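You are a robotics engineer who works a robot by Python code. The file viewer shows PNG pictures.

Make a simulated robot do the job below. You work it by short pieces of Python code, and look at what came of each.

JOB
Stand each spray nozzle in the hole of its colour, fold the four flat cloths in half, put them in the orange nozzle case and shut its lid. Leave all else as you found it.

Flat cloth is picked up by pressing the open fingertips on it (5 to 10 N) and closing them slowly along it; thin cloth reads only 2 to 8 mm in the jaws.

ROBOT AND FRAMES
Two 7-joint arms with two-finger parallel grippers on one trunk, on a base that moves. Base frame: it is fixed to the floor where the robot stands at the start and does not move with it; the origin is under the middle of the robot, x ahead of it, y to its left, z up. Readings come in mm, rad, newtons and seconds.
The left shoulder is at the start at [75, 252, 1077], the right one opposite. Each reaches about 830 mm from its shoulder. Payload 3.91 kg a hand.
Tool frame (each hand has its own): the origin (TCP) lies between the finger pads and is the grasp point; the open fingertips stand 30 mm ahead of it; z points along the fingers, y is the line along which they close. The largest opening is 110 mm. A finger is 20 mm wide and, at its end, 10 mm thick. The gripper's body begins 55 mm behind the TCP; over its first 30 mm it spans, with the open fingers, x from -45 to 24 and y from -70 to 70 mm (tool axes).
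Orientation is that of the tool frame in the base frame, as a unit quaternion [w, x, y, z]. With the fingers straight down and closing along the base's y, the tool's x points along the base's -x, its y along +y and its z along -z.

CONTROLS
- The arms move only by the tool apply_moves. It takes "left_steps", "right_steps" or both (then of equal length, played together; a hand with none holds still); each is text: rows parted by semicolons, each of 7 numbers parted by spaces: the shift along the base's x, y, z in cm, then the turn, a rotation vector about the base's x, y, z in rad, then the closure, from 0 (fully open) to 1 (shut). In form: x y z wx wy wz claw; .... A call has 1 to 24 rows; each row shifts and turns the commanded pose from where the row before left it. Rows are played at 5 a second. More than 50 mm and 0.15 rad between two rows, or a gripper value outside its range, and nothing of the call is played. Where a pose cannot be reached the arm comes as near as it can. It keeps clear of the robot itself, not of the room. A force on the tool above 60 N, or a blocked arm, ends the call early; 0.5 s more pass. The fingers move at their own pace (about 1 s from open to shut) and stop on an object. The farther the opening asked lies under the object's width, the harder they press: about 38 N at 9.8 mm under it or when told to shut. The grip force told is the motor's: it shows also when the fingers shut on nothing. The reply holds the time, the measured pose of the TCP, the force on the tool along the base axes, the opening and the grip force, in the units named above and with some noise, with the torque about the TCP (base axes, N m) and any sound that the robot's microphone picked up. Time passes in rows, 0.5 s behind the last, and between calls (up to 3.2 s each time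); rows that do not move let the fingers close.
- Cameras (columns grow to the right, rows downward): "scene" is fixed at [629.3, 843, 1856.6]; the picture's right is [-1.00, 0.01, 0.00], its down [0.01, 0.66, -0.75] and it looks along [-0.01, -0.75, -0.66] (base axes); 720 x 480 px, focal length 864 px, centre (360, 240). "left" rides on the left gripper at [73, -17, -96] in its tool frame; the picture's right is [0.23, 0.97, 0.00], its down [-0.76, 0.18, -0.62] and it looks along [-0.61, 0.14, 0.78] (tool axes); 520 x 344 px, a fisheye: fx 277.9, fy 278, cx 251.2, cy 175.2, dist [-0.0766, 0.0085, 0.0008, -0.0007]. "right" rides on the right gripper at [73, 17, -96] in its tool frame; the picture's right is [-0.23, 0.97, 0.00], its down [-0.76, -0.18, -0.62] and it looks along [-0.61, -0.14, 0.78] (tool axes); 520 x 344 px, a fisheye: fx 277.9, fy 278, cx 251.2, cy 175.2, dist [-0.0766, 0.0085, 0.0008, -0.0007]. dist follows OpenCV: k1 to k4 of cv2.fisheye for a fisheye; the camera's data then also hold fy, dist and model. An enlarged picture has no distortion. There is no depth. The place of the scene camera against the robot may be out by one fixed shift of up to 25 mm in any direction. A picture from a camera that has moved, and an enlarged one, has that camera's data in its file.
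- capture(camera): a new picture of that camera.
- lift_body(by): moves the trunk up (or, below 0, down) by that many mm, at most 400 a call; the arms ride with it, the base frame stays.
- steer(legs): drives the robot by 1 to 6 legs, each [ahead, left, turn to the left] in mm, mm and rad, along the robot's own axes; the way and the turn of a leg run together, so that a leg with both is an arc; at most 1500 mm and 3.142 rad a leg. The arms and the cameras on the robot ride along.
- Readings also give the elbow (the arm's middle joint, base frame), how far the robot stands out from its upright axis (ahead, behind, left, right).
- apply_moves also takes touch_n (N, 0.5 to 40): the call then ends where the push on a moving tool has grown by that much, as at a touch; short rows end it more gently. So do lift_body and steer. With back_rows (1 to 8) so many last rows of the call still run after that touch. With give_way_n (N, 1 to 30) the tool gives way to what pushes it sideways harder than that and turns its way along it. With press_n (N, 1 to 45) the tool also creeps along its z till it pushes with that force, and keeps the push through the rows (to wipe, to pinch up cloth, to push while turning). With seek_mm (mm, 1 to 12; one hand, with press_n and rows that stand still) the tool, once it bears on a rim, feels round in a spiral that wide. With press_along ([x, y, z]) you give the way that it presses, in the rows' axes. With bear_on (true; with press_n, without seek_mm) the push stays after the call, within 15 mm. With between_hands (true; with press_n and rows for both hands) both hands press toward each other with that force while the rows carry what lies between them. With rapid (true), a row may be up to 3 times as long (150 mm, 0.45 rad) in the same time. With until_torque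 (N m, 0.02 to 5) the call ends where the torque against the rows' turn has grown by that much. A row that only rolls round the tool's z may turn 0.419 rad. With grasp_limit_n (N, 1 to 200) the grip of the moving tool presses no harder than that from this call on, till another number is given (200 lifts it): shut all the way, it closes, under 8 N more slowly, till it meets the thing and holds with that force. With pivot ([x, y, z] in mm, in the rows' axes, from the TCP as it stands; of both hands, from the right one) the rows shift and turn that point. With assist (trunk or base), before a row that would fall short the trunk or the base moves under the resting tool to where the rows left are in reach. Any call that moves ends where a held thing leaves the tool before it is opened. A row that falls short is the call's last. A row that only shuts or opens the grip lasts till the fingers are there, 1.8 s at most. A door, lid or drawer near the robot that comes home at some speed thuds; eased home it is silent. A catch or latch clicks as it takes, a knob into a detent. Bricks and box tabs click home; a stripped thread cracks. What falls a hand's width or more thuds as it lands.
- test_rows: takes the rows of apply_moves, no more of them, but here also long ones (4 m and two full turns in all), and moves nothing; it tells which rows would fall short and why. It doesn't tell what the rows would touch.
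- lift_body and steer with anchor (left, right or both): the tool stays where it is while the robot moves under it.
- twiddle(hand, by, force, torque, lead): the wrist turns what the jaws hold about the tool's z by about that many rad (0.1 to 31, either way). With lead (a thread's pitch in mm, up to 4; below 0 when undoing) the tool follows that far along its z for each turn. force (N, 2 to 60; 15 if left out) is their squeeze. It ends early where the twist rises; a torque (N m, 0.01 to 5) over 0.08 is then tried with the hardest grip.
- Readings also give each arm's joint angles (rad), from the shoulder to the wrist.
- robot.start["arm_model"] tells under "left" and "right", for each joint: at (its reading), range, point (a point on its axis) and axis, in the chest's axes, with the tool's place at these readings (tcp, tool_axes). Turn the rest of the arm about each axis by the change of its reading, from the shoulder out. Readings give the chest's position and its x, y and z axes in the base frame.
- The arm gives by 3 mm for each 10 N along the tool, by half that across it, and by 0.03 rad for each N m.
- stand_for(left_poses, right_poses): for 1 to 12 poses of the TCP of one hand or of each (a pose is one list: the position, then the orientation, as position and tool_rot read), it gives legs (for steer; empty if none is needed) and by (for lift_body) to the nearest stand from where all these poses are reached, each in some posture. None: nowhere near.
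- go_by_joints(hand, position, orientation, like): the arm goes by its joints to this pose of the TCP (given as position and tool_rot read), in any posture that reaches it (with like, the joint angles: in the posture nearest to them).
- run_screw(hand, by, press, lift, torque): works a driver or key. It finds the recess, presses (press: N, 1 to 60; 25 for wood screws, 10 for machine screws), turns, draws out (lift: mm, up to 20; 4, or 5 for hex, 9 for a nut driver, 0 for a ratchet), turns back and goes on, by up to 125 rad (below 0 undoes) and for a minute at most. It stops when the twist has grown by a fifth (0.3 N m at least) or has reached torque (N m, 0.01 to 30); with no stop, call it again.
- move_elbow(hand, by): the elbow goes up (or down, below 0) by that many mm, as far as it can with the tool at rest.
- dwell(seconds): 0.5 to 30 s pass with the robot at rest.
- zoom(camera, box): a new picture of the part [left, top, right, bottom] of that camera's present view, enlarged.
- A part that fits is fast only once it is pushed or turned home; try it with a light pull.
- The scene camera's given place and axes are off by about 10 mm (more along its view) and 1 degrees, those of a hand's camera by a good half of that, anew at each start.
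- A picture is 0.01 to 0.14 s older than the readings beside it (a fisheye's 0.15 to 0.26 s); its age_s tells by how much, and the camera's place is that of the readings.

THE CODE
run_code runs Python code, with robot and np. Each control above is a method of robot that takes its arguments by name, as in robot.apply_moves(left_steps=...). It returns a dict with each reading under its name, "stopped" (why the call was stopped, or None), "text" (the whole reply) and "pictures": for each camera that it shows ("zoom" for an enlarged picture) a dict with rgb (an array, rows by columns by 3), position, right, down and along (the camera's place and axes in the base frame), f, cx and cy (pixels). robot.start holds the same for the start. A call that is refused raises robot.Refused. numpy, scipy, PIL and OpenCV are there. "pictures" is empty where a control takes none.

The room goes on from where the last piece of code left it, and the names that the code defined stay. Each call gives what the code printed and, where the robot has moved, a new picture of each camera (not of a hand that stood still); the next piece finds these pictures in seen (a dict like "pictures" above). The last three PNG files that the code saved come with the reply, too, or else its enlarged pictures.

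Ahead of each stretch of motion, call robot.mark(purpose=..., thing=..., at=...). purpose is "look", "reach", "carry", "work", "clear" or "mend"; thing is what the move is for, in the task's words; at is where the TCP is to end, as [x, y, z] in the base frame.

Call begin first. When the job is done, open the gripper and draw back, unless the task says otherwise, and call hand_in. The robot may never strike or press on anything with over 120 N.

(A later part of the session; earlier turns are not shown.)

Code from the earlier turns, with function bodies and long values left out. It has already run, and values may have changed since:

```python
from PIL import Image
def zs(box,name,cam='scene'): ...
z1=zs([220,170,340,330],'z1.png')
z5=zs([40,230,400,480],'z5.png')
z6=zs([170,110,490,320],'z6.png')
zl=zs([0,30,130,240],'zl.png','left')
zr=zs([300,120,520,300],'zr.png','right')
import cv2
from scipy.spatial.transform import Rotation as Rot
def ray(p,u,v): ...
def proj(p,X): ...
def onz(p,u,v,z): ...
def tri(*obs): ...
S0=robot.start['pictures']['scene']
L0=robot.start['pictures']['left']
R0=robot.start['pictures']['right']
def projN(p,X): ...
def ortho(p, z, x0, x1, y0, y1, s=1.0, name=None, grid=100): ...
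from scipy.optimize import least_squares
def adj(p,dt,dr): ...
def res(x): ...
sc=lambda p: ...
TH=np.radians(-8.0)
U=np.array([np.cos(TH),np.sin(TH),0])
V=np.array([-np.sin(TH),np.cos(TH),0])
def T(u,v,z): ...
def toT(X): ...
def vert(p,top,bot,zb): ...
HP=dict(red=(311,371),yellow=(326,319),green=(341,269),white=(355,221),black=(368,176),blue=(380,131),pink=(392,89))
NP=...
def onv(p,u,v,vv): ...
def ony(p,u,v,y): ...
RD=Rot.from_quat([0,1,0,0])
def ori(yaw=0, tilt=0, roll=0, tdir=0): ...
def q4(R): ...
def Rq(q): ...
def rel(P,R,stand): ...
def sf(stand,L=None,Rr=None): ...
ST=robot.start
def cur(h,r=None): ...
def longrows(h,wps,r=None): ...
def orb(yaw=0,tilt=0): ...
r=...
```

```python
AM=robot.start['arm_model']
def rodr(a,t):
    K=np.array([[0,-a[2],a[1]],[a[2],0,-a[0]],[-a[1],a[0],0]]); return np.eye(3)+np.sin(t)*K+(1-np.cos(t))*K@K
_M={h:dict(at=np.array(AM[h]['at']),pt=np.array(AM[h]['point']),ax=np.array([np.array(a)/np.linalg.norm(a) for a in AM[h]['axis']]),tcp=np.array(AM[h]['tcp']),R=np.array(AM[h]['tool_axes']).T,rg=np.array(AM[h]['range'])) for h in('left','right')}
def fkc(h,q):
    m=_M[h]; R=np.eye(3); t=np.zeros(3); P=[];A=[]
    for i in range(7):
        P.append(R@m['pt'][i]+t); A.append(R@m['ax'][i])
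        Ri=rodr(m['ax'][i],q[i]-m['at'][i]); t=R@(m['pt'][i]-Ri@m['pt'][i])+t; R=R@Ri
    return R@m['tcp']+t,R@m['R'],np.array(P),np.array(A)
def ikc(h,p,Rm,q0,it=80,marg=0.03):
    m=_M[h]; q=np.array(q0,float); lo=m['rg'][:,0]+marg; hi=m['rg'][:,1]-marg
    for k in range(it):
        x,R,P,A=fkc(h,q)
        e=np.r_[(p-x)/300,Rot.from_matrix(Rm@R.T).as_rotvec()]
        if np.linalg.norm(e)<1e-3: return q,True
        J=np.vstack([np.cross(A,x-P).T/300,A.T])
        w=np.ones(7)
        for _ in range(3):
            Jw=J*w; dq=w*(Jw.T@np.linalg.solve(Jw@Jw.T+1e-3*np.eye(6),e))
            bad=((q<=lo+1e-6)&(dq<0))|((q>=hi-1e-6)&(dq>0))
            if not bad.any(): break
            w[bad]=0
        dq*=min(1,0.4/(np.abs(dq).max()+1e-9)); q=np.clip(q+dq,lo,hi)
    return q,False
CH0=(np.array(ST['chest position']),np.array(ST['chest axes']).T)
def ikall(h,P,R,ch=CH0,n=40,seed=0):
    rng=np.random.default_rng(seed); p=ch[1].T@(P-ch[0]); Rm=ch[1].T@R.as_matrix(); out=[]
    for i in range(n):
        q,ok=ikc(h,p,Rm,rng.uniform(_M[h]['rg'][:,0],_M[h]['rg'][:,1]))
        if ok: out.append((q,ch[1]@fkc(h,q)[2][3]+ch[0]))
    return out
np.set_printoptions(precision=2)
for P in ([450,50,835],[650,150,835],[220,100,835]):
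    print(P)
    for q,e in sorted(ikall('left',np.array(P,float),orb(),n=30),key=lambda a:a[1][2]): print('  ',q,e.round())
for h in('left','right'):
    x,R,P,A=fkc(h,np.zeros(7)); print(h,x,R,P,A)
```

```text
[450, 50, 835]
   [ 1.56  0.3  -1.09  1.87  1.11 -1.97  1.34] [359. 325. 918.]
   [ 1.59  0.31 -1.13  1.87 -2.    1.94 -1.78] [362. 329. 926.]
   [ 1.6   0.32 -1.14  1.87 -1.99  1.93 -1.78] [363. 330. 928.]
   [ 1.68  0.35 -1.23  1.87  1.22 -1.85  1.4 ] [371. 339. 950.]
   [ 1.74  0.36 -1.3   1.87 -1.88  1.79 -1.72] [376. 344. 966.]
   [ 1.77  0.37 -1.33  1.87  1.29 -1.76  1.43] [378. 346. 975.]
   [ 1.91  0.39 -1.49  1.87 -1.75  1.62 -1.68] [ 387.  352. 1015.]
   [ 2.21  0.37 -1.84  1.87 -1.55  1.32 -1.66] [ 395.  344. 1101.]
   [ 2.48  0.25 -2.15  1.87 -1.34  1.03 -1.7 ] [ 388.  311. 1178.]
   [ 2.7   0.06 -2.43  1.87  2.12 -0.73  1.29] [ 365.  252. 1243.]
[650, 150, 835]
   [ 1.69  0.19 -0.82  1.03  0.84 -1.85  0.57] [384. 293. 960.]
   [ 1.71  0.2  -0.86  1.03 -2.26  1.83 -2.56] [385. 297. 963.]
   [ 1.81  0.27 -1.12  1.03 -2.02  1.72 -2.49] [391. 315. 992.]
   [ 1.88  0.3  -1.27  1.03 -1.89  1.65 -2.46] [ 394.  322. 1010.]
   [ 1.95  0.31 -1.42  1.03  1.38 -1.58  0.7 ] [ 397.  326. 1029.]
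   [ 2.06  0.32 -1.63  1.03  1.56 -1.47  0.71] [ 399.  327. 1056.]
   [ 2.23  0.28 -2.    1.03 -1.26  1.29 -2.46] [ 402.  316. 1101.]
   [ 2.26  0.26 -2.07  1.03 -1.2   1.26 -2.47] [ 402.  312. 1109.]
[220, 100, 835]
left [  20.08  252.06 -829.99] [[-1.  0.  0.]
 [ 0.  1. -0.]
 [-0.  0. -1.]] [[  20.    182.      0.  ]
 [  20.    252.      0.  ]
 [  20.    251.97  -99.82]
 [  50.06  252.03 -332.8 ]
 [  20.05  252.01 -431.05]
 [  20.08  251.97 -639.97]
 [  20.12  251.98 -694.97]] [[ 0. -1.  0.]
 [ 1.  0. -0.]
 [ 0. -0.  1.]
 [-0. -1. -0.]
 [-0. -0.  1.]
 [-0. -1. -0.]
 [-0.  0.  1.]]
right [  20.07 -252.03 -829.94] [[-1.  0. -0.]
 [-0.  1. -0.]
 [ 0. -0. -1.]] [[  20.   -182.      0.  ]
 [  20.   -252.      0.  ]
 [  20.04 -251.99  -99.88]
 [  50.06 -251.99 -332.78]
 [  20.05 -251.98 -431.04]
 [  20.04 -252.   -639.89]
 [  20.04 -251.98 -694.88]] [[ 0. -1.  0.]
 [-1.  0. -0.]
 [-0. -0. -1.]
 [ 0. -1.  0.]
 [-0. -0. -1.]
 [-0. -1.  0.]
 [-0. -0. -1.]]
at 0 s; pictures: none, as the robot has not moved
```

```python
import time,re
def probe(P,R,h='left'):
    r=robot.stand_for(**{h+'_poses':[list(map(float,P))+list(map(float,q4(R)))]})
    if r is None or r.get('legs') is None: return 'none'
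    l=r['legs']; return ('ok' if not l else ','.join('%d'%a for a in l[0][:2]))+('%+d'%r['by'] if r['by'] else '')
t0=time.time()
for tl in (0,25):
  print('tilt',tl)
  for y in (250,100,0,-100):
    print(y,[ (x,probe([x,y,835],orb(0,tl))) for x in (200,250,300,550,600,650,700,750)])
print(time.time()-t0)
```

```text
tilt 0
250 [(200, '-75,0+100'), (250, '-75,0'), (300, 'ok+100'), (550, 'ok'), (600, 'ok-100'), (650, '75,0'), (700, '150,0'), (750, '150,0-100')]
100 [(200, 'ok+100'), (250, 'ok+100'), (300, 'ok'), (550, 'ok'), (600, '75,0'), (650, '75,-75'), (700, '150,0'), (750, '225,0')]
0 [(200, 'ok+100'), (250, 'ok'), (300, 'ok'), (550, '0,-75'), (600, '75,-75'), (650, '150,0'), (700, '150,-75'), (750, '225,-75')]
-100 [(200, 'ok+100'), (250, 'ok'), (300, 'ok'), (550, '75,-75'), (600, '75,-150'), (650, '150,-75'), (700, '225,-75'), (750, '225,-150')]
tilt 25
250 [(200, '-150,0+100'), (250, '-75,0+100'), (300, '-75,0+100'), (550, 'ok'), (600, 'ok'), (650, 'ok'), (700, '75,0'), (750, '75,0-100')]
100 [(200, '-75,75'), (250, 'ok+100'), (300, 'ok+100'), (550, 'ok'), (600, 'ok'), (650, 'ok-100'), (700, '75,0'), (750, '150,0')]
0 [(200, '-75,0'), (250, 'ok+100'), (300, 'ok'), (550, 'ok'), (600, 'ok'), (650, '75,0'), (700, '75,-75'), (750, '150,-75')]
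-100 [(200, '-75,0'), (250, 'ok+100'), (300, 'ok'), (550, '75,0'), (600, '75,0'), (650, '75,-75'), (700, '150,-75'), (750, '150,-150')]
5.3908469676971436
at 0 s; pictures: scene
```

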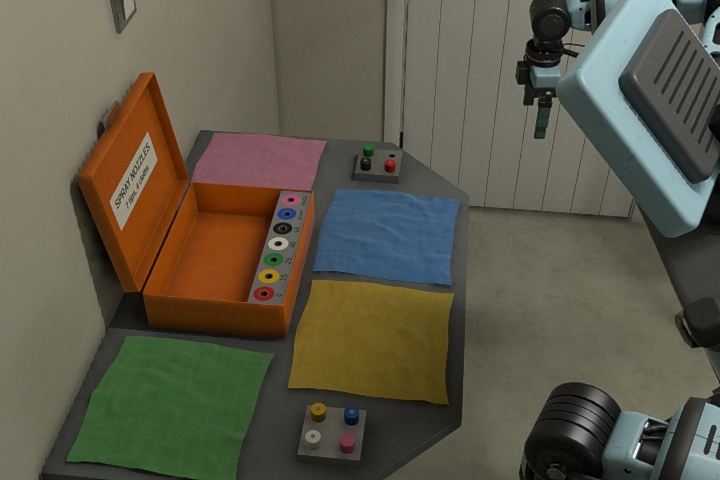

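```python
def pr2(P,R,h='left'):
    t=robot.test_rows(**{h+'_steps':longrows(h,[(np.array(P,float),R)])})['text']
    if 'every row' in t: return 'Y'
    if 'another posture' in t: return 'P'
    m=re.search(r'trunk moved by (-?\d+)',t)
    if m: return 'T'+m.group(1)
    return '-'
t0=time.time()
for tl in (0,25):
  print('tilt',tl)
  for y in (250,100,0,-100):
    print(y,[ (x,pr2([x,y,835],orb(0,tl))) for x in (170,200,230,260,600,640,680,720,760)])
print(time.time()-t0)
```

```text
tilt 0
250 [(170, 'T150'), (200, 'T150'), (230, 'T150'), (260, 'T100'), (600, 'Y'), (640, 'P'), (680, 'P'), (720, 'T-50'), (760, '-')]
100 [(170, 'T150'), (200, 'T100'), (230, 'T100'), (260, 'T50'), (600, 'P'), (640, 'P'), (680, 'P'), (720, 'T-150'), (760, 'T-150')]
0 [(170, 'T100'), (200, 'T50'), (230, 'P'), (260, 'P'), (600, 'P'), (640, 'P'), (680, 'T-150'), (720, 'T-150'), (760, '-')]
-100 [(170, 'T100'), (200, 'T50'), (230, 'P'), (260, 'P'), (600, '-'), (640, '-'), (680, 'T-150'), (720, '-'), (760, '-')]
tilt 25
250 [(170, 'T150'), (200, 'T150'), (230, 'T150'), (260, 'T150'), (600, 'Y'), (640, 'Y'), (680, 'Y'), (720, 'P'), (760, 'P')]
100 [(170, 'T150'), (200, 'T150'), (230, 'T150'), (260, 'T100'), (600, 'P'), (640, 'P'), (680, 'P'), (720, 'P'), (760, 'P')]
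0 [(170, '-'), (200, 'T150'), (230, 'T100'), (260, 'T50'), (600, 'P'), (640, 'P'), (680, 'P'), (720, 'P'), (760, 'T-100')]
-100 [(170, '-'), (200, 'T150'), (230, 'T100'), (260, 'T50'), (600, 'P'), (640, 'P'), (680, '-'), (720, '-'), (760, 'T-150')]
9.624630212783813
at 0 s; pictures: scene
```

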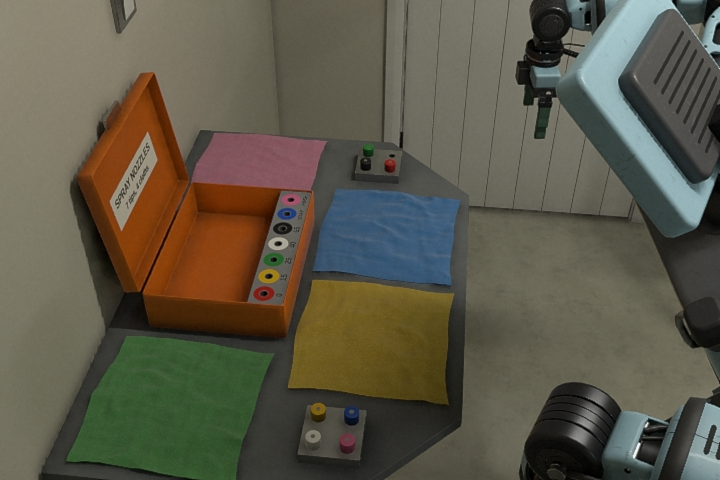

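```python
def show(r,keys=None):
    for h in('left','right'):
        if h+'_position' in r:
            print(h,'T',toT(r[h+'_position']).round(1),'F',r.get(h+'_force'),'M',r.get(h+'_moment'),'w',r.get(h+'_gripper_width'),'gf',r.get(h+'_finger_force'),'q',r.get(h+'_joint angles'))
    print('t',r.get('time'),'stopped',r.get('stopped'),'base',r.get('robot x, y, heading'),'chest',r.get('chest position'))
ST=dict(robot.start)
def upd(r):
    for k,v in r.items():
        if k!='pictures': ST[k]=v
    return r
def leg_to(u0,v0,hd=0):
    bx,by,bh=ST['robot x, y, heading']; P=T(u0,v0,0); th=TH+np.radians(hd)-bh
    d=Rot.from_rotvec([0,0,-bh]).apply(P-np.array([bx,by,0]))[:2]
    if abs(th)>1e-4:
        a,b=np.sin(th)/th,(1-np.cos(th))/th; d=np.linalg.solve([[a,-b],[b,a]],d)
    return [float(d[0]),float(d[1]),float(th)]
robot.mark(purpose='reach',thing='spray nozzles',at=list(map(float,T(272,377,1153))))
r=upd(robot.lift_body(by=100)); print(r['text'])
lg=leg_to(-150,-15); print(lg)
r=upd(robot.steer(legs=[lg])); print(r['text'])
```

```text
time: 1.8
left_position: [422.0, 392.5, 1152.4]
left_tool_rot: [-0.002, -0.001, 1.0, 0.0]
left_force: [0.3, 0.4, 0.7]
left_moment: [-0.04, 0.04, 0.0]
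left_gripper_width: 110.0
left_finger_force: 0.1
left_joint angles: [0.061, 2.185, 0.435, 1.871, 2.14, -1.449, 0.499]
left_elbow: [140.9, 517.1, 1365.0]
right_position: [239.4, -590.4, 1067.0]
right_tool_rot: [0.001, -0.001, 1.0, -0.002]
right_force: [0.2, 0.1, -0.1]
right_moment: [-0.01, 0.03, 0.0]
right_gripper_width: 110.0
right_finger_force: 0.0
right_joint angles: [1.127, 2.21, -0.941, 2.012, 1.953, -1.307, -0.096]
right_elbow: [-57.0, -534.1, 1326.0]
trunk travel left (down, up): [-441.0, 73.0]
robot x, y, heading: [0.0, 2.2, -0.0]
stands out: [470.0, 280.0, 600.0, 660.0]
chest position: [32.8, -0.1, 1189.4]
chest axes: [[0.9273, 0.0, -0.3742], [0.0, 1.0, -0.0001], [0.3742, 0.0001, 0.9273]]
[269.8948831439935, -220.18115729765287, -0.13962634015954636]
time: 4.5
left_position: [717.8, 94.2, 1153.8]
left_tool_rot: [-0.001, 0.068, 0.998, 0.0]
left_force: [0.2, 0.4, -0.1]
left_moment: [-0.05, 0.03, 0.0]
left_gripper_width: 110.0
left_finger_force: 0.1
left_joint angles: [0.063, 2.185, 0.435, 1.871, 2.14, -1.449, 0.499]
left_elbow: [457.0, 254.9, 1365.0]
right_position: [400.8, -854.4, 1068.5]
right_tool_rot: [0.002, 0.068, 0.998, -0.002]
right_force: [0.4, -0.3, 0.0]
right_moment: [0.04, 0.06, -0.01]
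right_gripper_width: 110.0
right_finger_force: 0.1
right_joint angles: [1.129, 2.211, -0.939, 2.014, 1.955, -1.309, -0.098]
right_elbow: [115.9, -756.7, 1326.1]
trunk travel left (down, up): [-441.0, 73.0]
robot x, y, heading: [250.0, -243.2, -0.135]
stands out: [470.0, 280.0, 600.0, 660.0]
chest position: [278.1, -241.3, 1189.4]
chest axes: [[0.9188, -0.1277, -0.3734], [0.1376, 0.9905, -0.0002], [0.3699, -0.0512, 0.9277]]
at 4 s; pictures: scene, right, left
```

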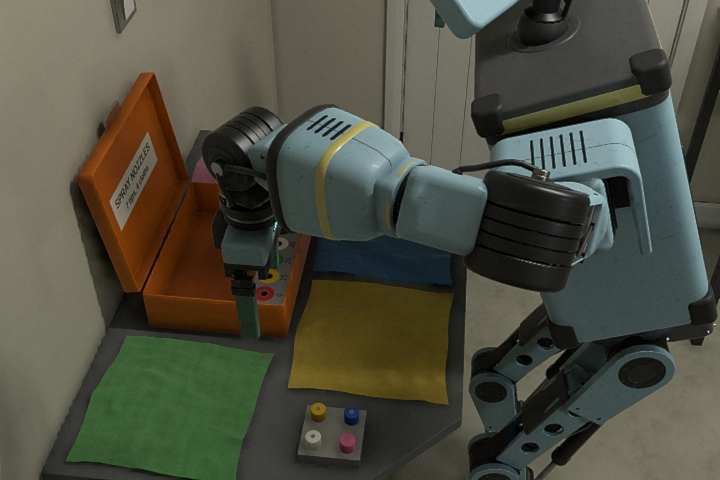

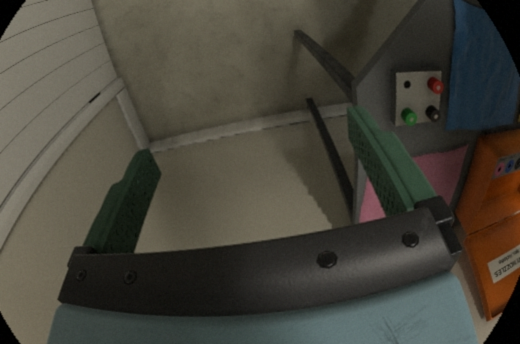

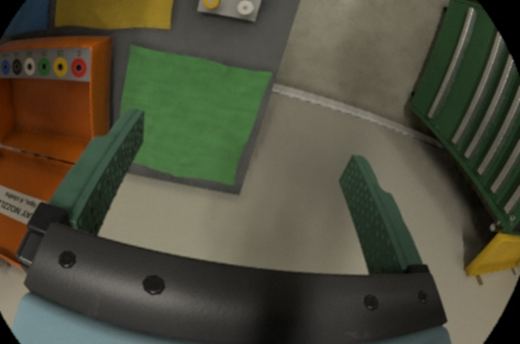

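```python
PICS={}
def zp(cam,box,name=None):
    p=robot.zoom(camera=cam,box=[float(b) for b in box])['pictures']['zoom']
    if cam!='scene':
        p['hand']=cam; p['P']=np.array(ST[cam+'_position'],float); p['R']=Rq(ST[cam+'_tool_rot'])
    if name: Image.fromarray(p['rgb']).save(name+'.png'); PICS[name]=p
    return p
L1=seen['left'];R1=seen['right'];S1=seen['scene']
a=zp('left',[0,25,110,110],'l1h'); b=zp('left',[185,0,275,50],'l1n'); c=zp('right',[375,55,465,135],'r1n')
for p in(a,b,c): print(p['f'],p['cx'],p['cy'],p['rgb'].shape,p['along'])
```

```text
277.5 594.9 594.9 (520, 520, 3) [ 0.62  0.06 -0.78]
1298.9 385.1 1090.2 (520, 520, 3) [ 0.62  0.06 -0.78]
740.8 -364.0 567.1 (520, 520, 3) [ 0.58 -0.23 -0.78]
at 4 s; pictures: l1h.png, l1n.png, r1n.png
```

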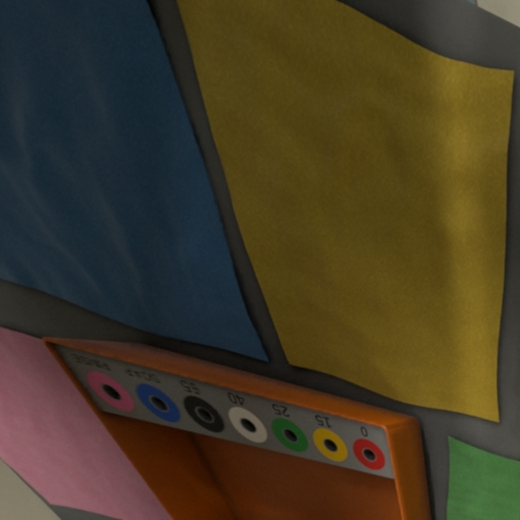

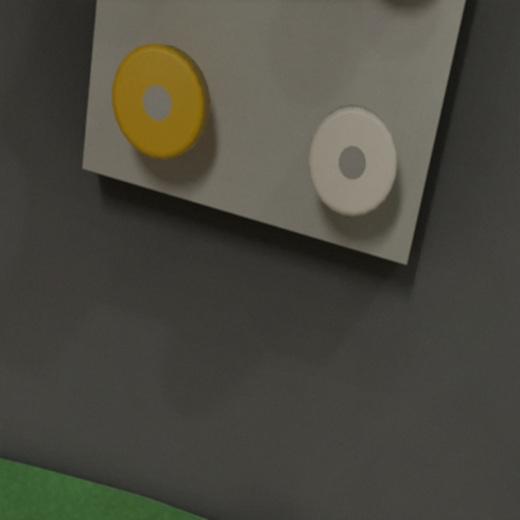

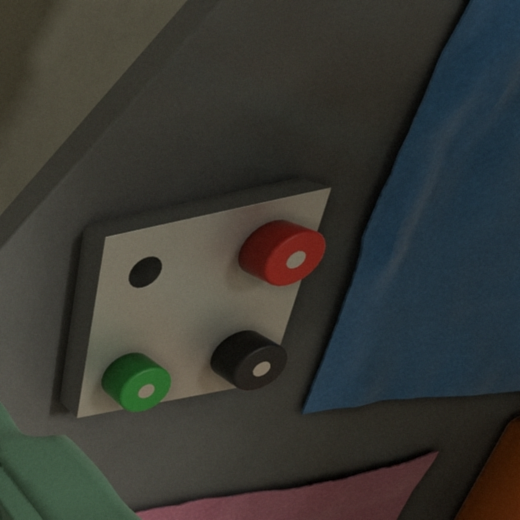

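```python
a=zp('left',[90,90,180,170],'lf1'); b=zp('left',[310,135,400,215],'lf2'); c=zp('scene',[190,220,310,350],'sf')
for p in(a,b,c): print(p['f'],p['cx'],p['cy'],p['rgb'].shape,p['along'])
def tool2base(p,X): return p['P']+p['R'].apply(X)
for p,s in((a,-1),(b,1)):
    print([proj(p,tool2base(p,[x,s*y,30])).round(0) for x in(-10,10) for y in(55,65)])
```

```text
1157.0 824.8 488.8 (520, 520, 3) [ 0.62  0.06 -0.78]
1297.3 -279.7 260.8 (520, 520, 3) [ 0.62  0.06 -0.78]
3188.6 766.2 73.8 (480, 720, 3) [-0.01 -0.75 -0.66]
[array([378., 303.]), array([293., 287.]), array([376., 151.]), array([284., 132.])]
[array([145., 233.]), array([220., 248.]), array([221.,  96.]), array([301., 113.])]
at 4 s; pictures: lf1.png, lf2.png, sf.png
```

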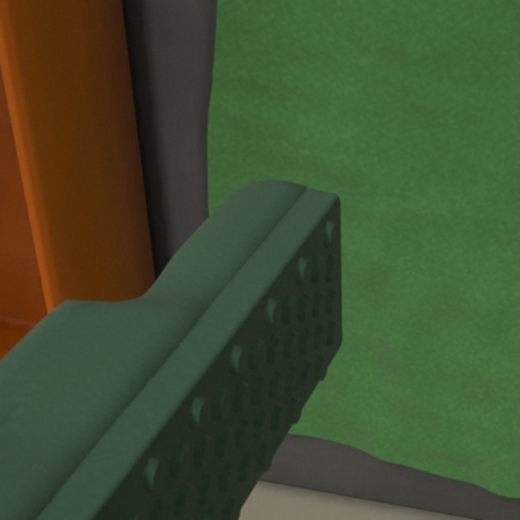

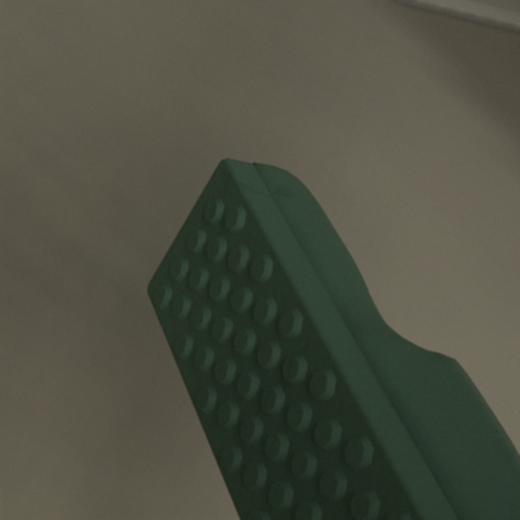

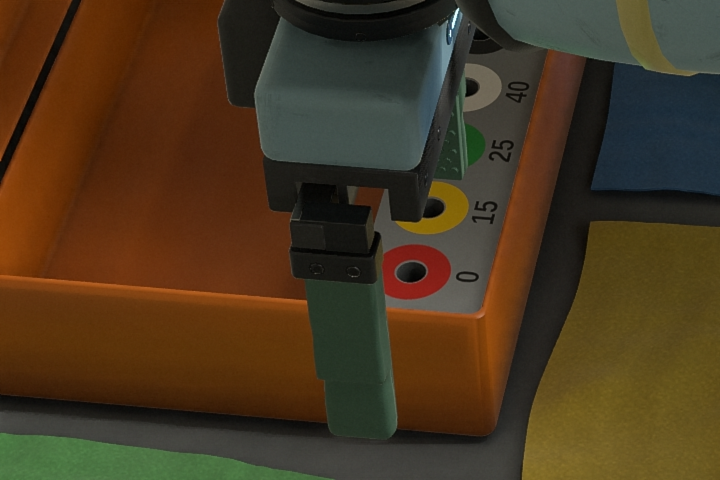

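```python
a=zp('right',[100,130,190,210],'rf1'); b=zp('right',[320,85,410,165],'rf2'); c=zp('right',[470,120,520,200],'r1h')
for p,s in((a,-1),(b,1)):
    print([proj(p,tool2base(p,[x,s*y,30])).round(0) for x in(-10,10) for y in(55,65)])
```

```text
[array([391., 265.]), array([316., 279.]), array([316., 129.]), array([236., 146.])]
[array([156., 330.]), array([240., 313.]), array([157., 177.]), array([250., 158.])]
at 4 s; pictures: rf1.png, rf2.png, r1h.png
```

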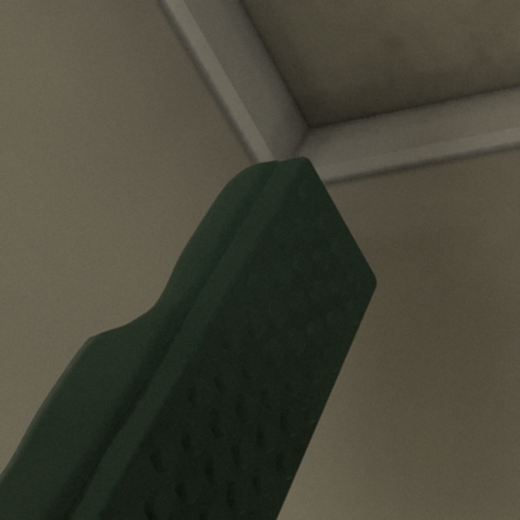

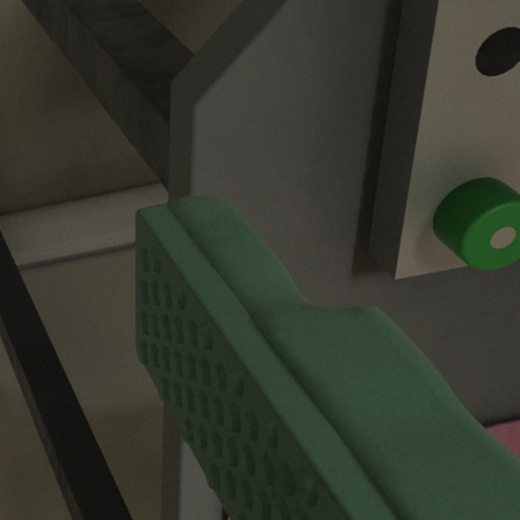

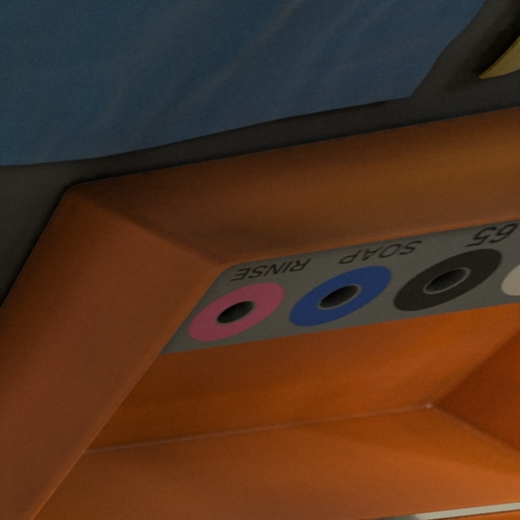

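```python
for p,h in((zl,'left'),(zr,'right')):
    p['hand']=h; p['P']=np.array(robot.start[h+'_position'],float); p['R']=Rq(robot.start[h+'_tool_rot'])
OBS=[]; FOBS=[]
def ob(p,sig=1.5,**k):
    for n,(u,v) in k.items(): OBS.append((p,n,u,v,sig))
ob(z1,1.0,**{'h_'+k:v for k,v in HP.items()})
for k,(p,u,v) in NP.items(): ob(p,1.5,**{'n_'+k:(u,v)})
ob(zl,1.5,n_yellow=(217,428),n_blue=(212,405),n_pink=(245,414),n_white=(248,437),c_y1=(154,293),c_y2=(201,431),c_g1=(170,437),h_red=(88,459),h_yellow=(55,452))
ob(zr,2.0,c_y1=(501,51),c_b1=(144,72),c_b2=(308,67),c_y3=(320,61))
ob(S0,0.8,c_y1=(448,404.5)); ob(z5,1.2,c_y2=(490,303),c_g1=(464,237),c_y4=(538,96)); ob(z6,1.2,c_b1=(654,206),c_b2=(633,397),c_y3=(638,417),c_b3=(321,367),c_b4=(373,181),c_p1=(354,74))
ob(PICS['l1h'],1.2,h_red=(369,454),h_yellow=(330,444.5),h_green=(289,434),h_white=(248,424),h_black=(204,413.5),h_blue=(158,403),h_pink=(111,392),c_y1=(514,71),c_y2=(498,421),c_y4=(288,364),c_b3=(268,361),c_g1=(449,436))
ob(PICS['l1n'],1.5,n_yellow=(157,102),n_white=(352,162))
ob(PICS['r1n'],1.5,n_red=(296,259),n_black=(261.5,369),n_green=(146.5,390.5),c_b4=(304,413),c_p1=(439,451))
ob(PICS['r1h'],2.0,h_pink=(236,313),h_blue=(340,297),h_black=(447,280))
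def fo(p,*l):
    for X,u,v in l: FOBS.append((p,np.array(X,float),u,v))
fo(PICS['lf1'],((10,-55,30),341,194),((-10,-55,30),342.5,346))
fo(PICS['lf2'],((10,55,30),223,157),((-10,55,30),146.5,290))
fo(PICS['rf1'],((10,-55,30),308,156),((-10,-55,30),378,285))
fo(PICS['rf2'],((10,55,30),135.5,208),((-10,55,30),136,356))
def handcam(p,mt,mr,kt=np.zeros(3),kr=np.zeros(3)):
    R=p['R']; q=dict(p); M=Rot.from_rotvec(R.apply(mr)+kr).as_matrix()
    q['position']=p['P']+kt+Rot.from_rotvec(kr).apply(np.array(p['position'])-p['P']+R.apply(mt))
    for k in('right','down','along'): q[k]=M@np.array(p[k])
    return q
CAL={}
def bundle(verbose=True,sk=2.0):
    names=sorted({o[1] for o in OBS}); ni={n:i for i,n in enumerate(names)}
    key=lambda p:(p['hand'],)+tuple(np.round(p['P']/8).astype(int))
    poses=sorted({key(o[0]) for o in OBS if 'hand' in o[0]}); pi={k:i for i,k in enumerate(poses)}
    n0=22; n1=n0+6*len(poses)
    groups={}
    for o in OBS: groups.setdefault(id(o[0]),[]).append(o)
    hs=['red','yellow','green','white','black','blue','pink']
    def res(x,split=False):
        r=[x[0:3]/15,x[3:6]/0.012,x[6:9]/4,x[9:12]/0.007,x[12:15]/4,x[15:18]/0.007,(x[20:22])/0.7]
        K=x[n0:n1].reshape(-1,6); r+=[(K[:,:3]/sk).ravel(),(K[:,3:]/0.004).ravel()]
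        X=x[n1:].reshape(-1,3); ro=[]
        for g in groups.values():
            p=g[0][0]
            if 'hand' in p:
                b=6 if p['hand']=='left' else 12; k=K[pi[key(p)]]; q=handcam(p,x[b:b+3],x[b+3:b+6],k[:3],k[3:])
            else: q=adj(p,x[:3],x[3:6])
            u,v=projN(q,X[[ni[o[1]] for o in g]]); s=np.array([o[4] for o in g])
            ro.append(np.c_[(u-[o[2] for o in g])/s,(v-[o[3] for o in g])/s])
        for p,Xt,u,v in FOBS:
            b=6 if p['hand']=='left' else 12; q=handcam(p,x[b:b+3],x[b+3:b+6])
            Xt=Xt+np.array([np.sign(Xt[0])*x[20],0,x[21]])
            ro.append(((proj(q,tool2base(p,Xt))-[u,v])/2.5)[None])
        r.append(np.array([(X[ni[n],2]-x[18])/1.5 for n in names if n[0]=='c']))
        r.append(np.array([(X[ni[n],2]-x[19])/0.3 for n in names if n[0]=='n']))
        H=X[[ni['h_'+h] for h in hs]]
        r.append((np.diff(H,2,axis=0)/0.2).ravel()); r.append([(H[0,2]-H[-1,2])/0.3])
        if split: return ro
        return np.concatenate(r+[a.ravel() for a in ro])
    X0=[CAL['X'][n] if 'X' in CAL and n in CAL['X'] else onz(*[(o[0],o[2],o[3]) for o in OBS if o[1]==n][0],830) for n in names]
    x0=np.r_[CAL.get('x',np.r_[np.zeros(18),804,841,0,0]),np.zeros(6*len(poses)),np.ravel(X0)]
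    s=least_squares(res,x0,x_scale='jac',loss='soft_l1',f_scale=2.0); x=s.x
    CAL.update(x=x[:n0].copy(),X={n:x[n1+3*i:n1+3*i+3] for n,i in ni.items()},K={k:x[n0+6*i:n0+6*i+6] for k,i in pi.items()})
    if verbose:
        print('cost',s.cost,'zt',x[18],'zn',x[19],x[20:22])
        for b,n in((0,'scene'),(6,'left'),(12,'right')): print(n,x[b:b+3],np.degrees(x[b+3:b+6]))
        for k,v in CAL['K'].items(): print(k[0],np.array(k[1:])*8,v[:3],np.degrees(v[3:]))
        for n in names: print(n,toT(CAL['X'][n]))
        print('maxres',[round(float(np.abs(a).max()),1) for a in res(x,True)])
def cc(p):
    x=CAL['x']
    if 'hand' in p:
        b=6 if p['hand']=='left' else 12; return handcam(p,x[b:b+3],x[b+3:b+6])
    return adj(p,x[:3],x[3:6])
bundle()
```

```text
cost 219.64191441952073 zt 801.0365556667905 zn 833.2681345620971 [-0.23 -0.18]
scene [-8.69  5.68 -0.94] [-0.77  0.28 -0.66]
left [1.31 0.18 8.41] [-0.11  0.17 -0.65]
right [ 2.34  2.27 -0.1 ] [ 0.01  0.24 -0.2 ]
left [ 424  392 1056] [ 0.8  -1.17  0.9 ] [0.01 0.07 0.05]
left [ 720   96 1152] [ 0.34  0.57 -0.25] [ 0.02 -0.06  0.12]
right [ 240 -592  968] [-1.12  0.91 -0.05] [0.06 0.04 0.1 ]
right [ 400 -856 1072] [ 0.11 -0.43 -0.56] [-0.07  0.01 -0.03]
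c_b1 [  13.42 -267.73  801.12]
c_b2 [ 23.54 -17.52 801.79]
c_b3 [273.68 -24.79 800.88]
c_b4 [ 266.   -278.93  798.44]
c_g1 [304.99 180.5  801.58]
c_p1 [ 275.18 -242.03  839.31]
c_y1 [ 19.24 250.57 800.61]
c_y2 [270.2  246.22 800.51]
c_y3 [ 18.78   2.04 799.78]
c_y4 [270.53  -2.47 800.9 ]
h_black [330.68 -55.46 870.3 ]
h_blue [330.83 -97.64 870.34]
h_green [330.61  28.92 870.32]
h_pink [ 331.01 -139.82  870.38]
h_red [330.78 113.36 870.39]
h_white [330.6  -13.28 870.3 ]
h_yellow [330.68  71.13 870.36]
n_black [ 211.51 -335.47  833.28]
n_blue [162.02 307.57 833.25]
n_green [ 211.44 -385.62  833.27]
n_pink [162.16 357.58 833.25]
n_red [ 161.27 -335.32  833.25]
n_white [212.34 357.65 833.29]
n_yellow [212.27 307.59 833.29]
maxres [0.6, 0.3, 0.2, 1.3, 0.7, 0.2, 0.7, 77.7, 0.7, 0.3, 1.3, 0.4, 0.1, 0.3, 0.3, 0.5, 0.5, 0.4, 0.7, 0.6]
at 4 s; pictures: none, as the robot has not moved
```

```python
OBS=[o for o in OBS if o[1]!='c_p1']
bundle()
def chest(): return (np.array(ST['chest position']),np.array(ST['chest axes']).T)
def sols(h,p,R,n=30):
    for q,e in sorted(ikall(h,T(*p),R,chest(),n=n),key=lambda a:a[1][2])[::2]: print('  ',q,toT(e).round())
for h,p,R in [('left',(212,307,900),ori()),('left',(331,-140,930),ori()),('right',(161,-335,900),ori()),('right',(331,113,930),ori())]:
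    print(h,p); sols(h,p,R)
```

```text
cost 16.44064141094722 zt 799.2071232608615 zn 833.5332301093 [-0.22 -0.17]
scene [-12.88   5.37   1.84] [-0.7   0.01 -0.67]
left [1.51 0.26 8.52] [-0.08  0.07 -0.64]
right [ 2.26  2.29 -0.14] [ 0.    0.27 -0.18]
left [ 424  392 1056] [ 0.74 -0.86  0.81] [0.02 0.05 0.04]
left [ 720   96 1152] [ 0.43  0.47 -0.07] [ 0.   -0.08  0.12]
right [ 240 -592  968] [-1.12  0.37 -0.58] [0.   0.06 0.08]
right [ 400 -856 1072] [ 0.14 -0.09 -0.19] [-0.   -0.01 -0.03]
c_b1 [  13.84 -268.5   799.41]
c_b2 [ 23.95 -18.29 800.24]
c_b3 [274.83 -27.14 799.06]
c_b4 [ 266.44 -277.94  798.5 ]
c_g1 [306.33 178.88 800.08]
c_y1 [ 19.56 249.89 799.17]
c_y2 [271.41 244.93 799.09]
c_y3 [ 19.19   1.29 798.24]
c_y4 [271.68  -4.71 799.1 ]
h_black [330.97 -55.12 871.38]
h_blue [331.08 -97.25 871.41]
h_green [330.98  29.12 871.4 ]
h_pink [ 331.23 -139.37  871.43]
h_red [331.23 113.42 871.44]
h_white [330.93 -13.01 871.39]
h_yellow [331.09  71.27 871.42]
n_black [ 211.83 -334.68  833.58]
n_blue [162.54 307.59 833.52]
n_green [ 211.75 -384.83  833.54]
n_pink [162.71 357.6  833.51]
n_red [ 161.56 -334.37  833.51]
n_white [213.01 357.44 833.53]
n_yellow [212.92 307.38 833.54]
maxres [0.6, 0.4, 0.1, 1.4, 0.6, 0.3, 0.9, 0.5, 0.8, 0.3, 0.3, 0.2, 0.1, 0.3, 0.3, 0.5, 0.5, 0.4, 0.6, 0.7]
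left (212, 307, 900)
   [ 0.7   0.91 -0.36  2.22  1.06 -1.96  0.77] [-14. 491. 988.]
   [ 1.05  1.17 -0.84  2.22 -1.91  1.65 -2.23] [   2.  532. 1075.]
   [ 1.13  1.19 -0.95  2.22  1.26 -1.61  0.93] [   5.  536. 1087.]
   [-1.12  1.91  1.18  2.22  1.38 -1.29  1.01] [  30.  540. 1179.]
   [ 2.47  1.08 -2.52  2.22  1.47 -1.05  1.05] [  54.  521. 1246.]
   [-0.4   2.53  0.11  2.22 -1.43  0.51 -2.11] [ 108.  423. 1356.]
left (331, -140, 930)
   [ 1.35 -0.37 -0.81  1.08  0.51 -1.96  0.97] [ 153.   95. 1027.]
   [ 1.7  -0.2  -1.39  1.08 -1.9   1.65 -1.9 ] [ 204.  141. 1105.]
   [ 1.76 -0.19 -1.49  1.08  1.35 -1.58  1.26] [ 209.  144. 1123.]
   [ 2.03 -0.22 -1.91  1.08 -1.33  1.3  -1.89] [ 211.  134. 1196.]
   [ 2.25 -0.35 -2.28  1.08  2.29 -1.06  1.12] [ 191.  101. 1253.]
right (161, -335, 900)
   [ 0.51  0.93 -0.23  2.4   1.06 -1.97  0.84] [ -51. -531.  983.]
   [ 0.82  1.24 -0.68  2.4   1.21 -1.65  0.99] [ -30. -577. 1077.]
   [ 1.17  1.32 -1.08  2.4   1.25 -1.52  1.04] [ -19. -584. 1116.]
   [-1.12  1.82  1.14  2.4   1.31 -1.31  1.1 ] [   2. -585. 1177.]
   [ 2.48  1.21 -2.53  2.4   1.34 -1.13  1.15] [  22. -574. 1227.]
   [-0.35  2.54  0.03  2.4  -1.71  0.46 -1.82] [  99. -457. 1367.]
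right (331, 113, 930)
   [ 1.37 -0.37 -0.84  1.05  0.55 -1.94  1.  ] [ 157. -127. 1033.]
   [ 1.7  -0.22 -1.39  1.05 -1.9   1.64 -1.9 ] [ 203. -168. 1107.]
   [ 1.77 -0.21 -1.5   1.05  1.36 -1.58  1.26] [ 208. -170. 1125.]
   [ 2.04 -0.25 -1.93  1.05 -1.3   1.28 -1.89] [ 209. -159. 1199.]
   [ 2.24 -0.36 -2.28  1.05  2.29 -1.07  1.12] [ 190. -129. 1250.]
at 4 s; pictures: none, as the robot has not moved
```

```python
from scipy.spatial.transform import Slerp
from scipy.interpolate import PchipInterpolator
def fk(h,q):
    c=chest(); x,R,P,A=fkc(h,q); return c[1]@x+c[0],Rot.from_matrix(c[1]@R),(c[1]@P.T).T+c[0]
def iknear(h,p,R,q0):
    c=chest(); return ikc(h,c[1].T@(T(*p)-c[0]),c[1].T@R.as_matrix(),q0)
def mark(purpose,thing,p): robot.mark(purpose=purpose,thing=thing,at=[round(float(a),1) for a in T(*p)])
NZ={k[2:]:toT(v) for k,v in CAL['X'].items() if k[0]=='n'}; HO={k[2:]:toT(v) for k,v in CAL['X'].items() if k[0]=='h'}
tgt=(NZ['yellow'][0],NZ['yellow'][1],925)
qL,ok=iknear('left',tgt,ori(),[1.1,1.15,-0.9,2.2,1.25,-1.6,0.93]); print(qL,ok)
q0=np.array(ST['left_joint angles'])
for s in np.linspace(0,1,6):
    x,R,P=fk('left',q0+(qL-q0)*s); print(toT(x).round(),R.apply([0,0,1]),toT(P[3]).round())
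mark('reach','yellow spray nozzle',tgt)
r=upd(robot.go_by_joints(hand='left',position=list(map(float,T(*tgt))),orientation=list(map(float,q4(ori()))),like=list(map(float,qL)))); show(r)
```

```text
[ 1.14  1.19 -0.88  2.24  1.31 -1.68  0.93] True
[ 264.  376. 1154.] [-0.  0. -1.] [ -18.  500. 1365.]
[ 226.  443. 1109.] [-0.02  0.01 -1.  ] [ -64.  538. 1317.]
[ 198.  461. 1048.] [-0.05 -0.01 -1.  ] [ -85.  561. 1253.]
[190. 437. 988.] [-0.08 -0.03 -1.  ] [ -79.  568. 1186.]
[198. 381. 945.] [-0.07 -0.03 -1.  ] [ -46.  559. 1128.]
[213. 307. 925.] [ 0. -0. -1.] [   7.  536. 1090.]
left T [213.5 306.8 925. ] F [0.1, 0.5, -0.2] M [-0.07, 0.02, 0.0] w 110.0 gf 0.0 q [1.122, 1.18, -0.85, 2.236, 1.304, -1.695, 0.927]
right T [  82.7 -607.3 1068.5] F [-0.1, 0.1, -0.1] M [-0.01, -0.02, 0.0] w 110.0 gf 0.1 q [1.127, 2.213, -0.939, 2.014, 1.957, -1.307, -0.098]
t 7.7 stopped None base [250.3, -243.5, -0.135] chest [279.0, -242.0, 1189.3]
at 8 s; pictures: scene, left
```

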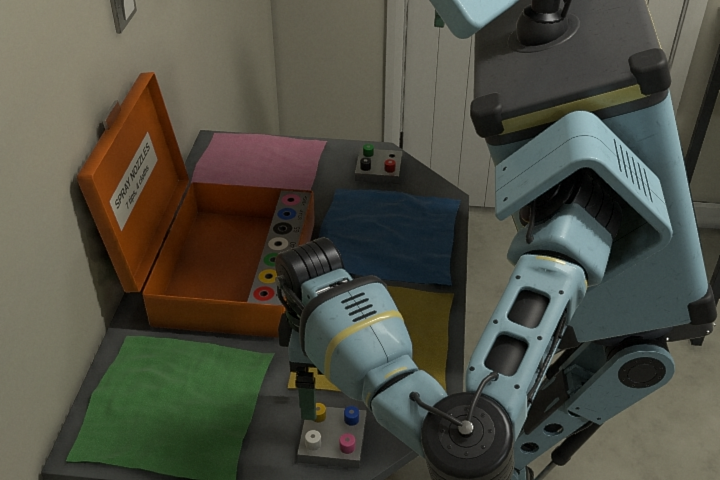

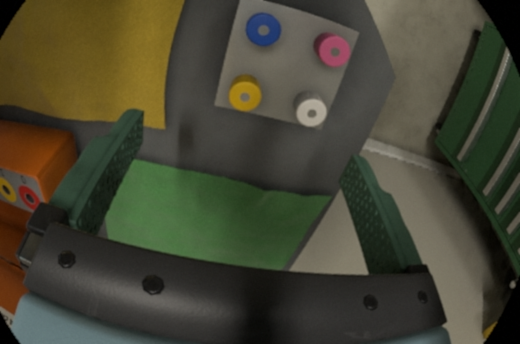

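```python
from scipy.ndimage import gaussian_filter,map_coordinates
def nowcam(cam):
    p=robot.capture(camera=cam)['pictures'][cam]
    if cam!='scene': p['hand']=cam; p['P']=np.array(ST[cam+'_position'],float); p['R']=Rq(ST[cam+'_tool_rot'])
    return p
def zoom_at(cam,Xs,half,name=None,base=None):
    base=base or nowcam(cam); c=cc(base); Xs=np.atleast_2d(Xs)
    P=np.array([proj(c,X+d) for X in Xs for d in(U*half,-U*half,V*half,-V*half)])
    lo,hi=P.min(0),P.max(0); W,H=base['rgb'].shape[1],base['rgb'].shape[0]
    lo=np.clip(lo,0,[W-8,H-8]); hi=np.clip(hi,8,[W,H])
    return zp(cam,[lo[0],lo[1],hi[0],hi[1]],name)
def patch(p,X,half,s=8):
    g=np.arange(-half,half+1e-6,1/s)
    G=X[None,None]-g[:,None,None]*U-g[None,:,None]*V
    u,v=projN(cc(p),G)
    return cv2.remap(p['rgb'],(u-0.5).astype(np.float32),(v-0.5).astype(np.float32),cv2.INTER_CUBIC)
def circ(p,X,radii,search=6,s=8):
    half=max(radii)+search+2; im=patch(p,X,half,s); lab=cv2.cvtColor(im,cv2.COLOR_RGB2LAB).astype(float)
    gy=np.stack([gaussian_filter(lab[...,k],1.8,order=(1,0)) for k in range(3)],-1); gx=np.stack([gaussian_filter(lab[...,k],1.8,order=(0,1)) for k in range(3)],-1)
    a=np.linspace(0,2*np.pi,48,endpoint=False); ca,sa=np.cos(a),np.sin(a); c0=half*s
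    def score(cy,cx,r):
        yy=cy[...,None]+r*s*sa; xx=cx[...,None]+r*s*ca
        G=np.stack([map_coordinates(gx[...,k],[yy,xx],order=1)*ca+map_coordinates(gy[...,k],[yy,xx],order=1)*sa for k in range(3)],-1)
        return np.sqrt(np.linalg.norm(G,axis=-1)).mean(-1)
    best=(c0,c0,None)
    for rng,stp in((search*s,2.),(2.5,0.25)):
        d=np.arange(-rng,rng+1e-6,stp); cy,cx=np.meshgrid(best[0]+d,best[1]+d,indexing='ij')
        S=np.array([score(cy,cx,r) for r in radii]); k,i,j=np.unravel_index(S.argmax(),S.shape); best=(cy[i,j],cx[i,j],radii[k],S.max())
    Y=X-(best[0]-c0)/s*U-(best[1]-c0)/s*V
    im=np.ascontiguousarray(im); cv2.circle(im,(int(best[1]*8),int(best[0]*8)),int(best[2]*s*8),(0,255,255),1,shift=3)
    return Y,best[2],best[3],cv2.resize(im,(200,200))
def measure(cam,names,add=True,search=5):
    base=nowcam(cam); ims=[]; out={}
    for n in names:
        X=CAL['X'][n]; rad=np.arange(3.0,4.01,0.2) if n[0]=='n' else np.arange(15.5,19.01,0.25)
        p=zoom_at(cam,X,16 if n[0]=='n' else 26,base=base)
        Y,r_,sc_,im=circ(p,X,rad,search); ims.append(im); out[n]=toT(Y)
        print(n,toT(Y),'d',(toT(Y)-toT(X))[:2],'r',round(r_,2),'s',round(sc_,2))
        if add:
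            u,v=proj(cc(p),Y); OBS.append((p,n,u,v,max(1.0,p['f']/1000)))
    Image.fromarray(np.hstack(ims)).save('m.png'); return out
m=measure('left',['n_yellow','n_white','n_blue','n_pink'])
bundle()
```

```text
n_yellow [212.17 304.26 833.54] d [-0.75 -3.12] r 3.4 s 3.17
n_white [212.44 354.25 833.53] d [-0.56 -3.19] r 3.4 s 3.52
n_blue [162.11 304.62 833.52] d [-0.44 -2.97] r 3.6 s 3.03
n_pink [162.42 354.67 833.51] d [-0.28 -2.94] r 3.4 s 2.73
cost 17.38519009342325 zt 799.1734774039188 zn 833.4755345549237 [-0.22 -0.17]
scene [-13.6    3.94   0.94] [-0.7  -0.03 -0.69]
left [1.52 0.28 8.52] [-0.08  0.06 -0.64]
right [ 2.22  2.36 -0.14] [ 0.02  0.29 -0.16]
left [ 424  392 1056] [ 0.59 -1.31  0.87] [0.01 0.06 0.01]
left [656  32 928] [0.57 1.86 0.45] [ 0.02 -0.02  0.05]
left [ 720   96 1152] [ 0.21 -0.48 -0.41] [-0.01 -0.07  0.11]
right [ 240 -592  968] [-1.09  0.29 -0.63] [-0.01  0.06  0.07]
right [ 400 -856 1072] [-0.09 -0.33 -0.29] [-0.   -0.   -0.04]
c_b1 [  13.76 -268.8   799.4 ]
c_b2 [ 23.94 -18.83 800.23]
c_b3 [274.64 -28.07 799.02]
c_b4 [ 266.15 -278.58  798.48]
c_g1 [306.19 177.87 800.04]
c_y1 [ 19.53 248.94 799.08]
c_y2 [271.3  243.91 799.06]
c_y3 [ 19.19   0.73 798.23]
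c_y4 [271.48  -5.65 799.05]
h_black [330.69 -56.04 871.31]
h_blue [330.79 -98.14 871.34]
h_green [330.73  28.17 871.34]
h_pink [ 330.92 -140.24  871.37]
h_red [331.01 112.43 871.38]
h_white [330.67 -13.94 871.32]
h_yellow [330.86  70.29 871.36]
n_black [ 211.55 -335.24  833.53]
n_blue [162.51 306.57 833.45]
n_green [ 211.46 -385.35  833.49]
n_pink [162.76 356.72 833.5 ]
n_red [ 161.32 -334.87  833.46]
n_white [212.94 356.39 833.48]
n_yellow [212.78 306.28 833.42]
maxres [0.6, 0.2, 0.1, 1.5, 0.6, 0.4, 0.9, 0.5, 0.7, 0.5, 0.3, 0.3, 0.2, 0.0, 0.0, 0.1, 0.1, 0.3, 0.3, 0.5, 0.5, 0.4, 0.6, 0.7]
at 8 s; pictures: m.png
```

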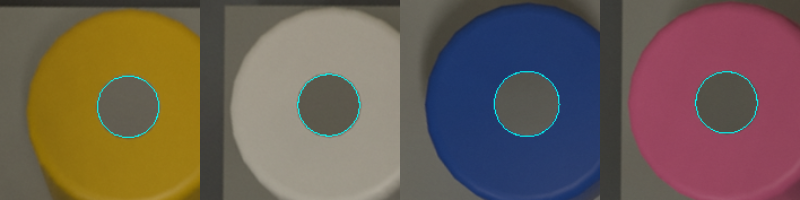

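```python
GW={'left':110.,'right':110.}
def curT(h): return toT(ST[h+'_position']),Rq(ST[h+'_tool_rot'])
def plan(h,wps,n=None,vmax=42.,wmax=0.13,ease=True):
    """wps: list of (pos, R or None, width or None). Smooth path through them; returns list of (pos,R,width)."""
    p,R=curT(h); Ps=[p];Rs=[R];Ws=[GW[h]]
    for w in wps:
        Ps.append(np.array(w[0],float)); Rs.append(w[1] if len(w)>1 and w[1] is not None else Rs[-1]); Ws.append(w[2] if len(w)>2 and w[2] is not None else Ws[-1])
    Ps=np.array(Ps)
    seg=[max(np.linalg.norm(Ps[i+1]-Ps[i])/vmax,(Rs[i+1]*Rs[i].inv()).magnitude()/wmax,0.3) for i in range(len(wps))]
    t=np.r_[0,np.cumsum(seg)]; f=PchipInterpolator(t,Ps); sl=Slerp(t,Rot.concatenate(Rs))
    N=n or max(1,int(np.ceil(t[-1]*(1.15 if ease else 1))))
    while True:
        s=np.arange(N+1)/N
        if ease and N>2: s=0.65*s+0.35*(s*s*(3-2*s))
        tt=np.clip(s*t[-1],0,t[-1]); P=f(tt); RR=sl(tt)
        ok=np.linalg.norm(np.diff(P,axis=0),axis=1).max()<=49 and max((RR[i+1]*RR[i].inv()).magnitude() for i in range(N))<=0.147
        if ok or n: break
        N+=1
    return [(P[i],RR[i],float(np.interp(tt[i],t,Ws))) for i in range(1,N+1)]
def rows(h,pl):
    p,R=curT(h); out=[]
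    for q,S,w in pl:
        d=(T(*q)-T(*p))/10; out.append(' '.join('%.4f'%a for a in list(d)+list((S*R.inv()).as_rotvec())+[min(1,max(0,1-w/110))])); p,R=q,S
    return '; '.join(out)
def hold(pl,n=1,w=None): return pl+[(pl[-1][0],pl[-1][1],pl[-1][2] if w is None else w)]*n
def run(left=None,right=None,test=True,quiet=False,**kw):
    a={}
    if left and right:
        n=max(len(left),len(right)); left=hold(left,n-len(left)); right=hold(right,n-len(right))
    if left: a['left_steps']=rows('left',left)
    if right: a['right_steps']=rows('right',right)
    if test:
        t=robot.test_rows(**a)['text']
        if 'every row is in reach' not in t: raise RuntimeError(t)
    r=upd(robot.apply_moves(**a,**kw))
    if left: GW['left']=left[-1][2]
    if right: GW['right']=right[-1][2]
    if not quiet:
        for h,pl in(('left',left),('right',right)):
            if pl: print(h,toT(r[h+'_position']).round(1),'err',(toT(r[h+'_position'])-pl[-1][0]).round(1),'F',Rot.from_rotvec([0,0,-TH]).apply(r[h+'_force']).round(1),'w',r[h+'_gripper_width'],'gf',r[h+'_finger_force'],'q',np.round(r[h+'_joint angles'],2))
        extra=[l for l in r['text'].split('\n') if not re.match(r'(left_|right_|time|trunk|robot x|stands|chest)',l)]
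        print('t',r['time'],r['stopped'],extra)
    return r
def go(h,wps,**kw):
    pk={k:kw.pop(k) for k in('n','vmax','wmax','ease') if k in kw}
    return run(**{h:plan(h,wps,**pk)},**kw)
NZ.update({k[2:]:v for k,v in m.items()})
u,v,_=NZ['yellow']; ZG=833.5+30-10.5
mark('reach','yellow spray nozzle',(u,v,ZG))
pl=plan('left',[((u,v,885),ori(),38),((u,v,ZG),ori(),38)],vmax=13)
r=run(left=hold(pl,1,14))
```

```text
left [212.2 304.5 853.1] err [0.  0.2 0.1] F [0.2 0.2 0.1] w 21.2 gf 27.6 q [ 0.99  1.15 -0.92  2.17  1.14 -1.54  0.9 ]
t 10.0 None ["left joints allow a turn about the tool's z of: [3.84, -2.269]"]
at 10 s; pictures: scene, left
```

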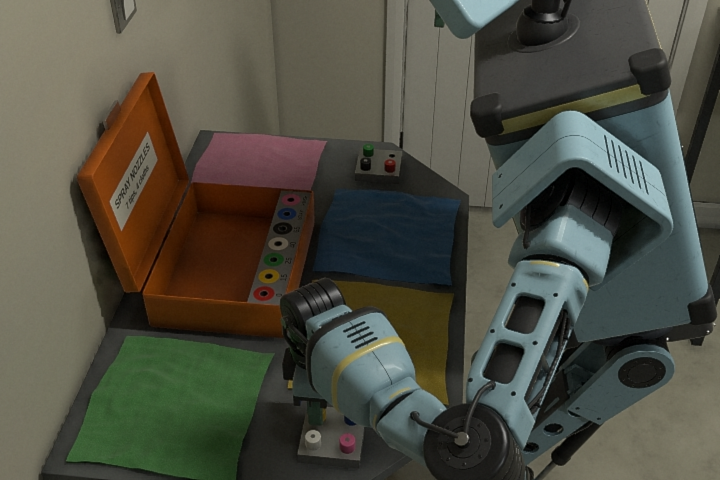

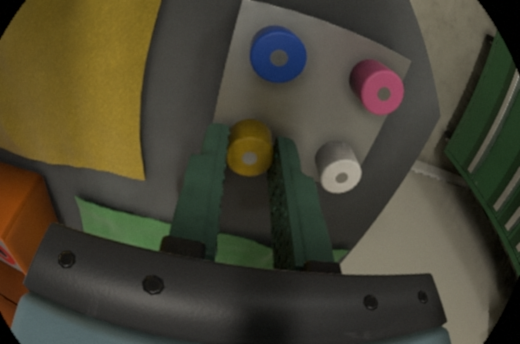

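```python
m=measure('left',['n_yellow','n_white','n_blue','n_pink'],add=True)
mark('carry','yellow spray nozzle',(331,70,935))
p,R=curT('left')
r=go('left',[(p+[0,0,35],ori())],vmax=10)
a=zp('left',[200,95,310,195],'held')
```

```text
n_yellow [212.31 304.97 833.42] d [-0.47 -1.31] r 3.6 s 2.5
n_white [212.47 354.42 833.48] d [-0.47 -1.97] r 3.6 s 3.37
n_blue [162.01 304.79 833.45] d [-0.5  -1.78] r 3.6 s 2.59
n_pink [162.36 354.94 833.5 ] d [-0.41 -1.78] r 3.6 s 2.75
left [211.3 304.9 888.5] err [-0.9  0.4  0.4] F [ 0.   0.4 -0.5] w 21.2 gf 23.2 q [ 1.04  1.17 -0.88  2.22  1.21 -1.62  0.92]
t 11.4 None ["left joints allow a turn about the tool's z of: [3.84, -2.094]"]
at 11 s; pictures: scene, left, m.png, held.png
```

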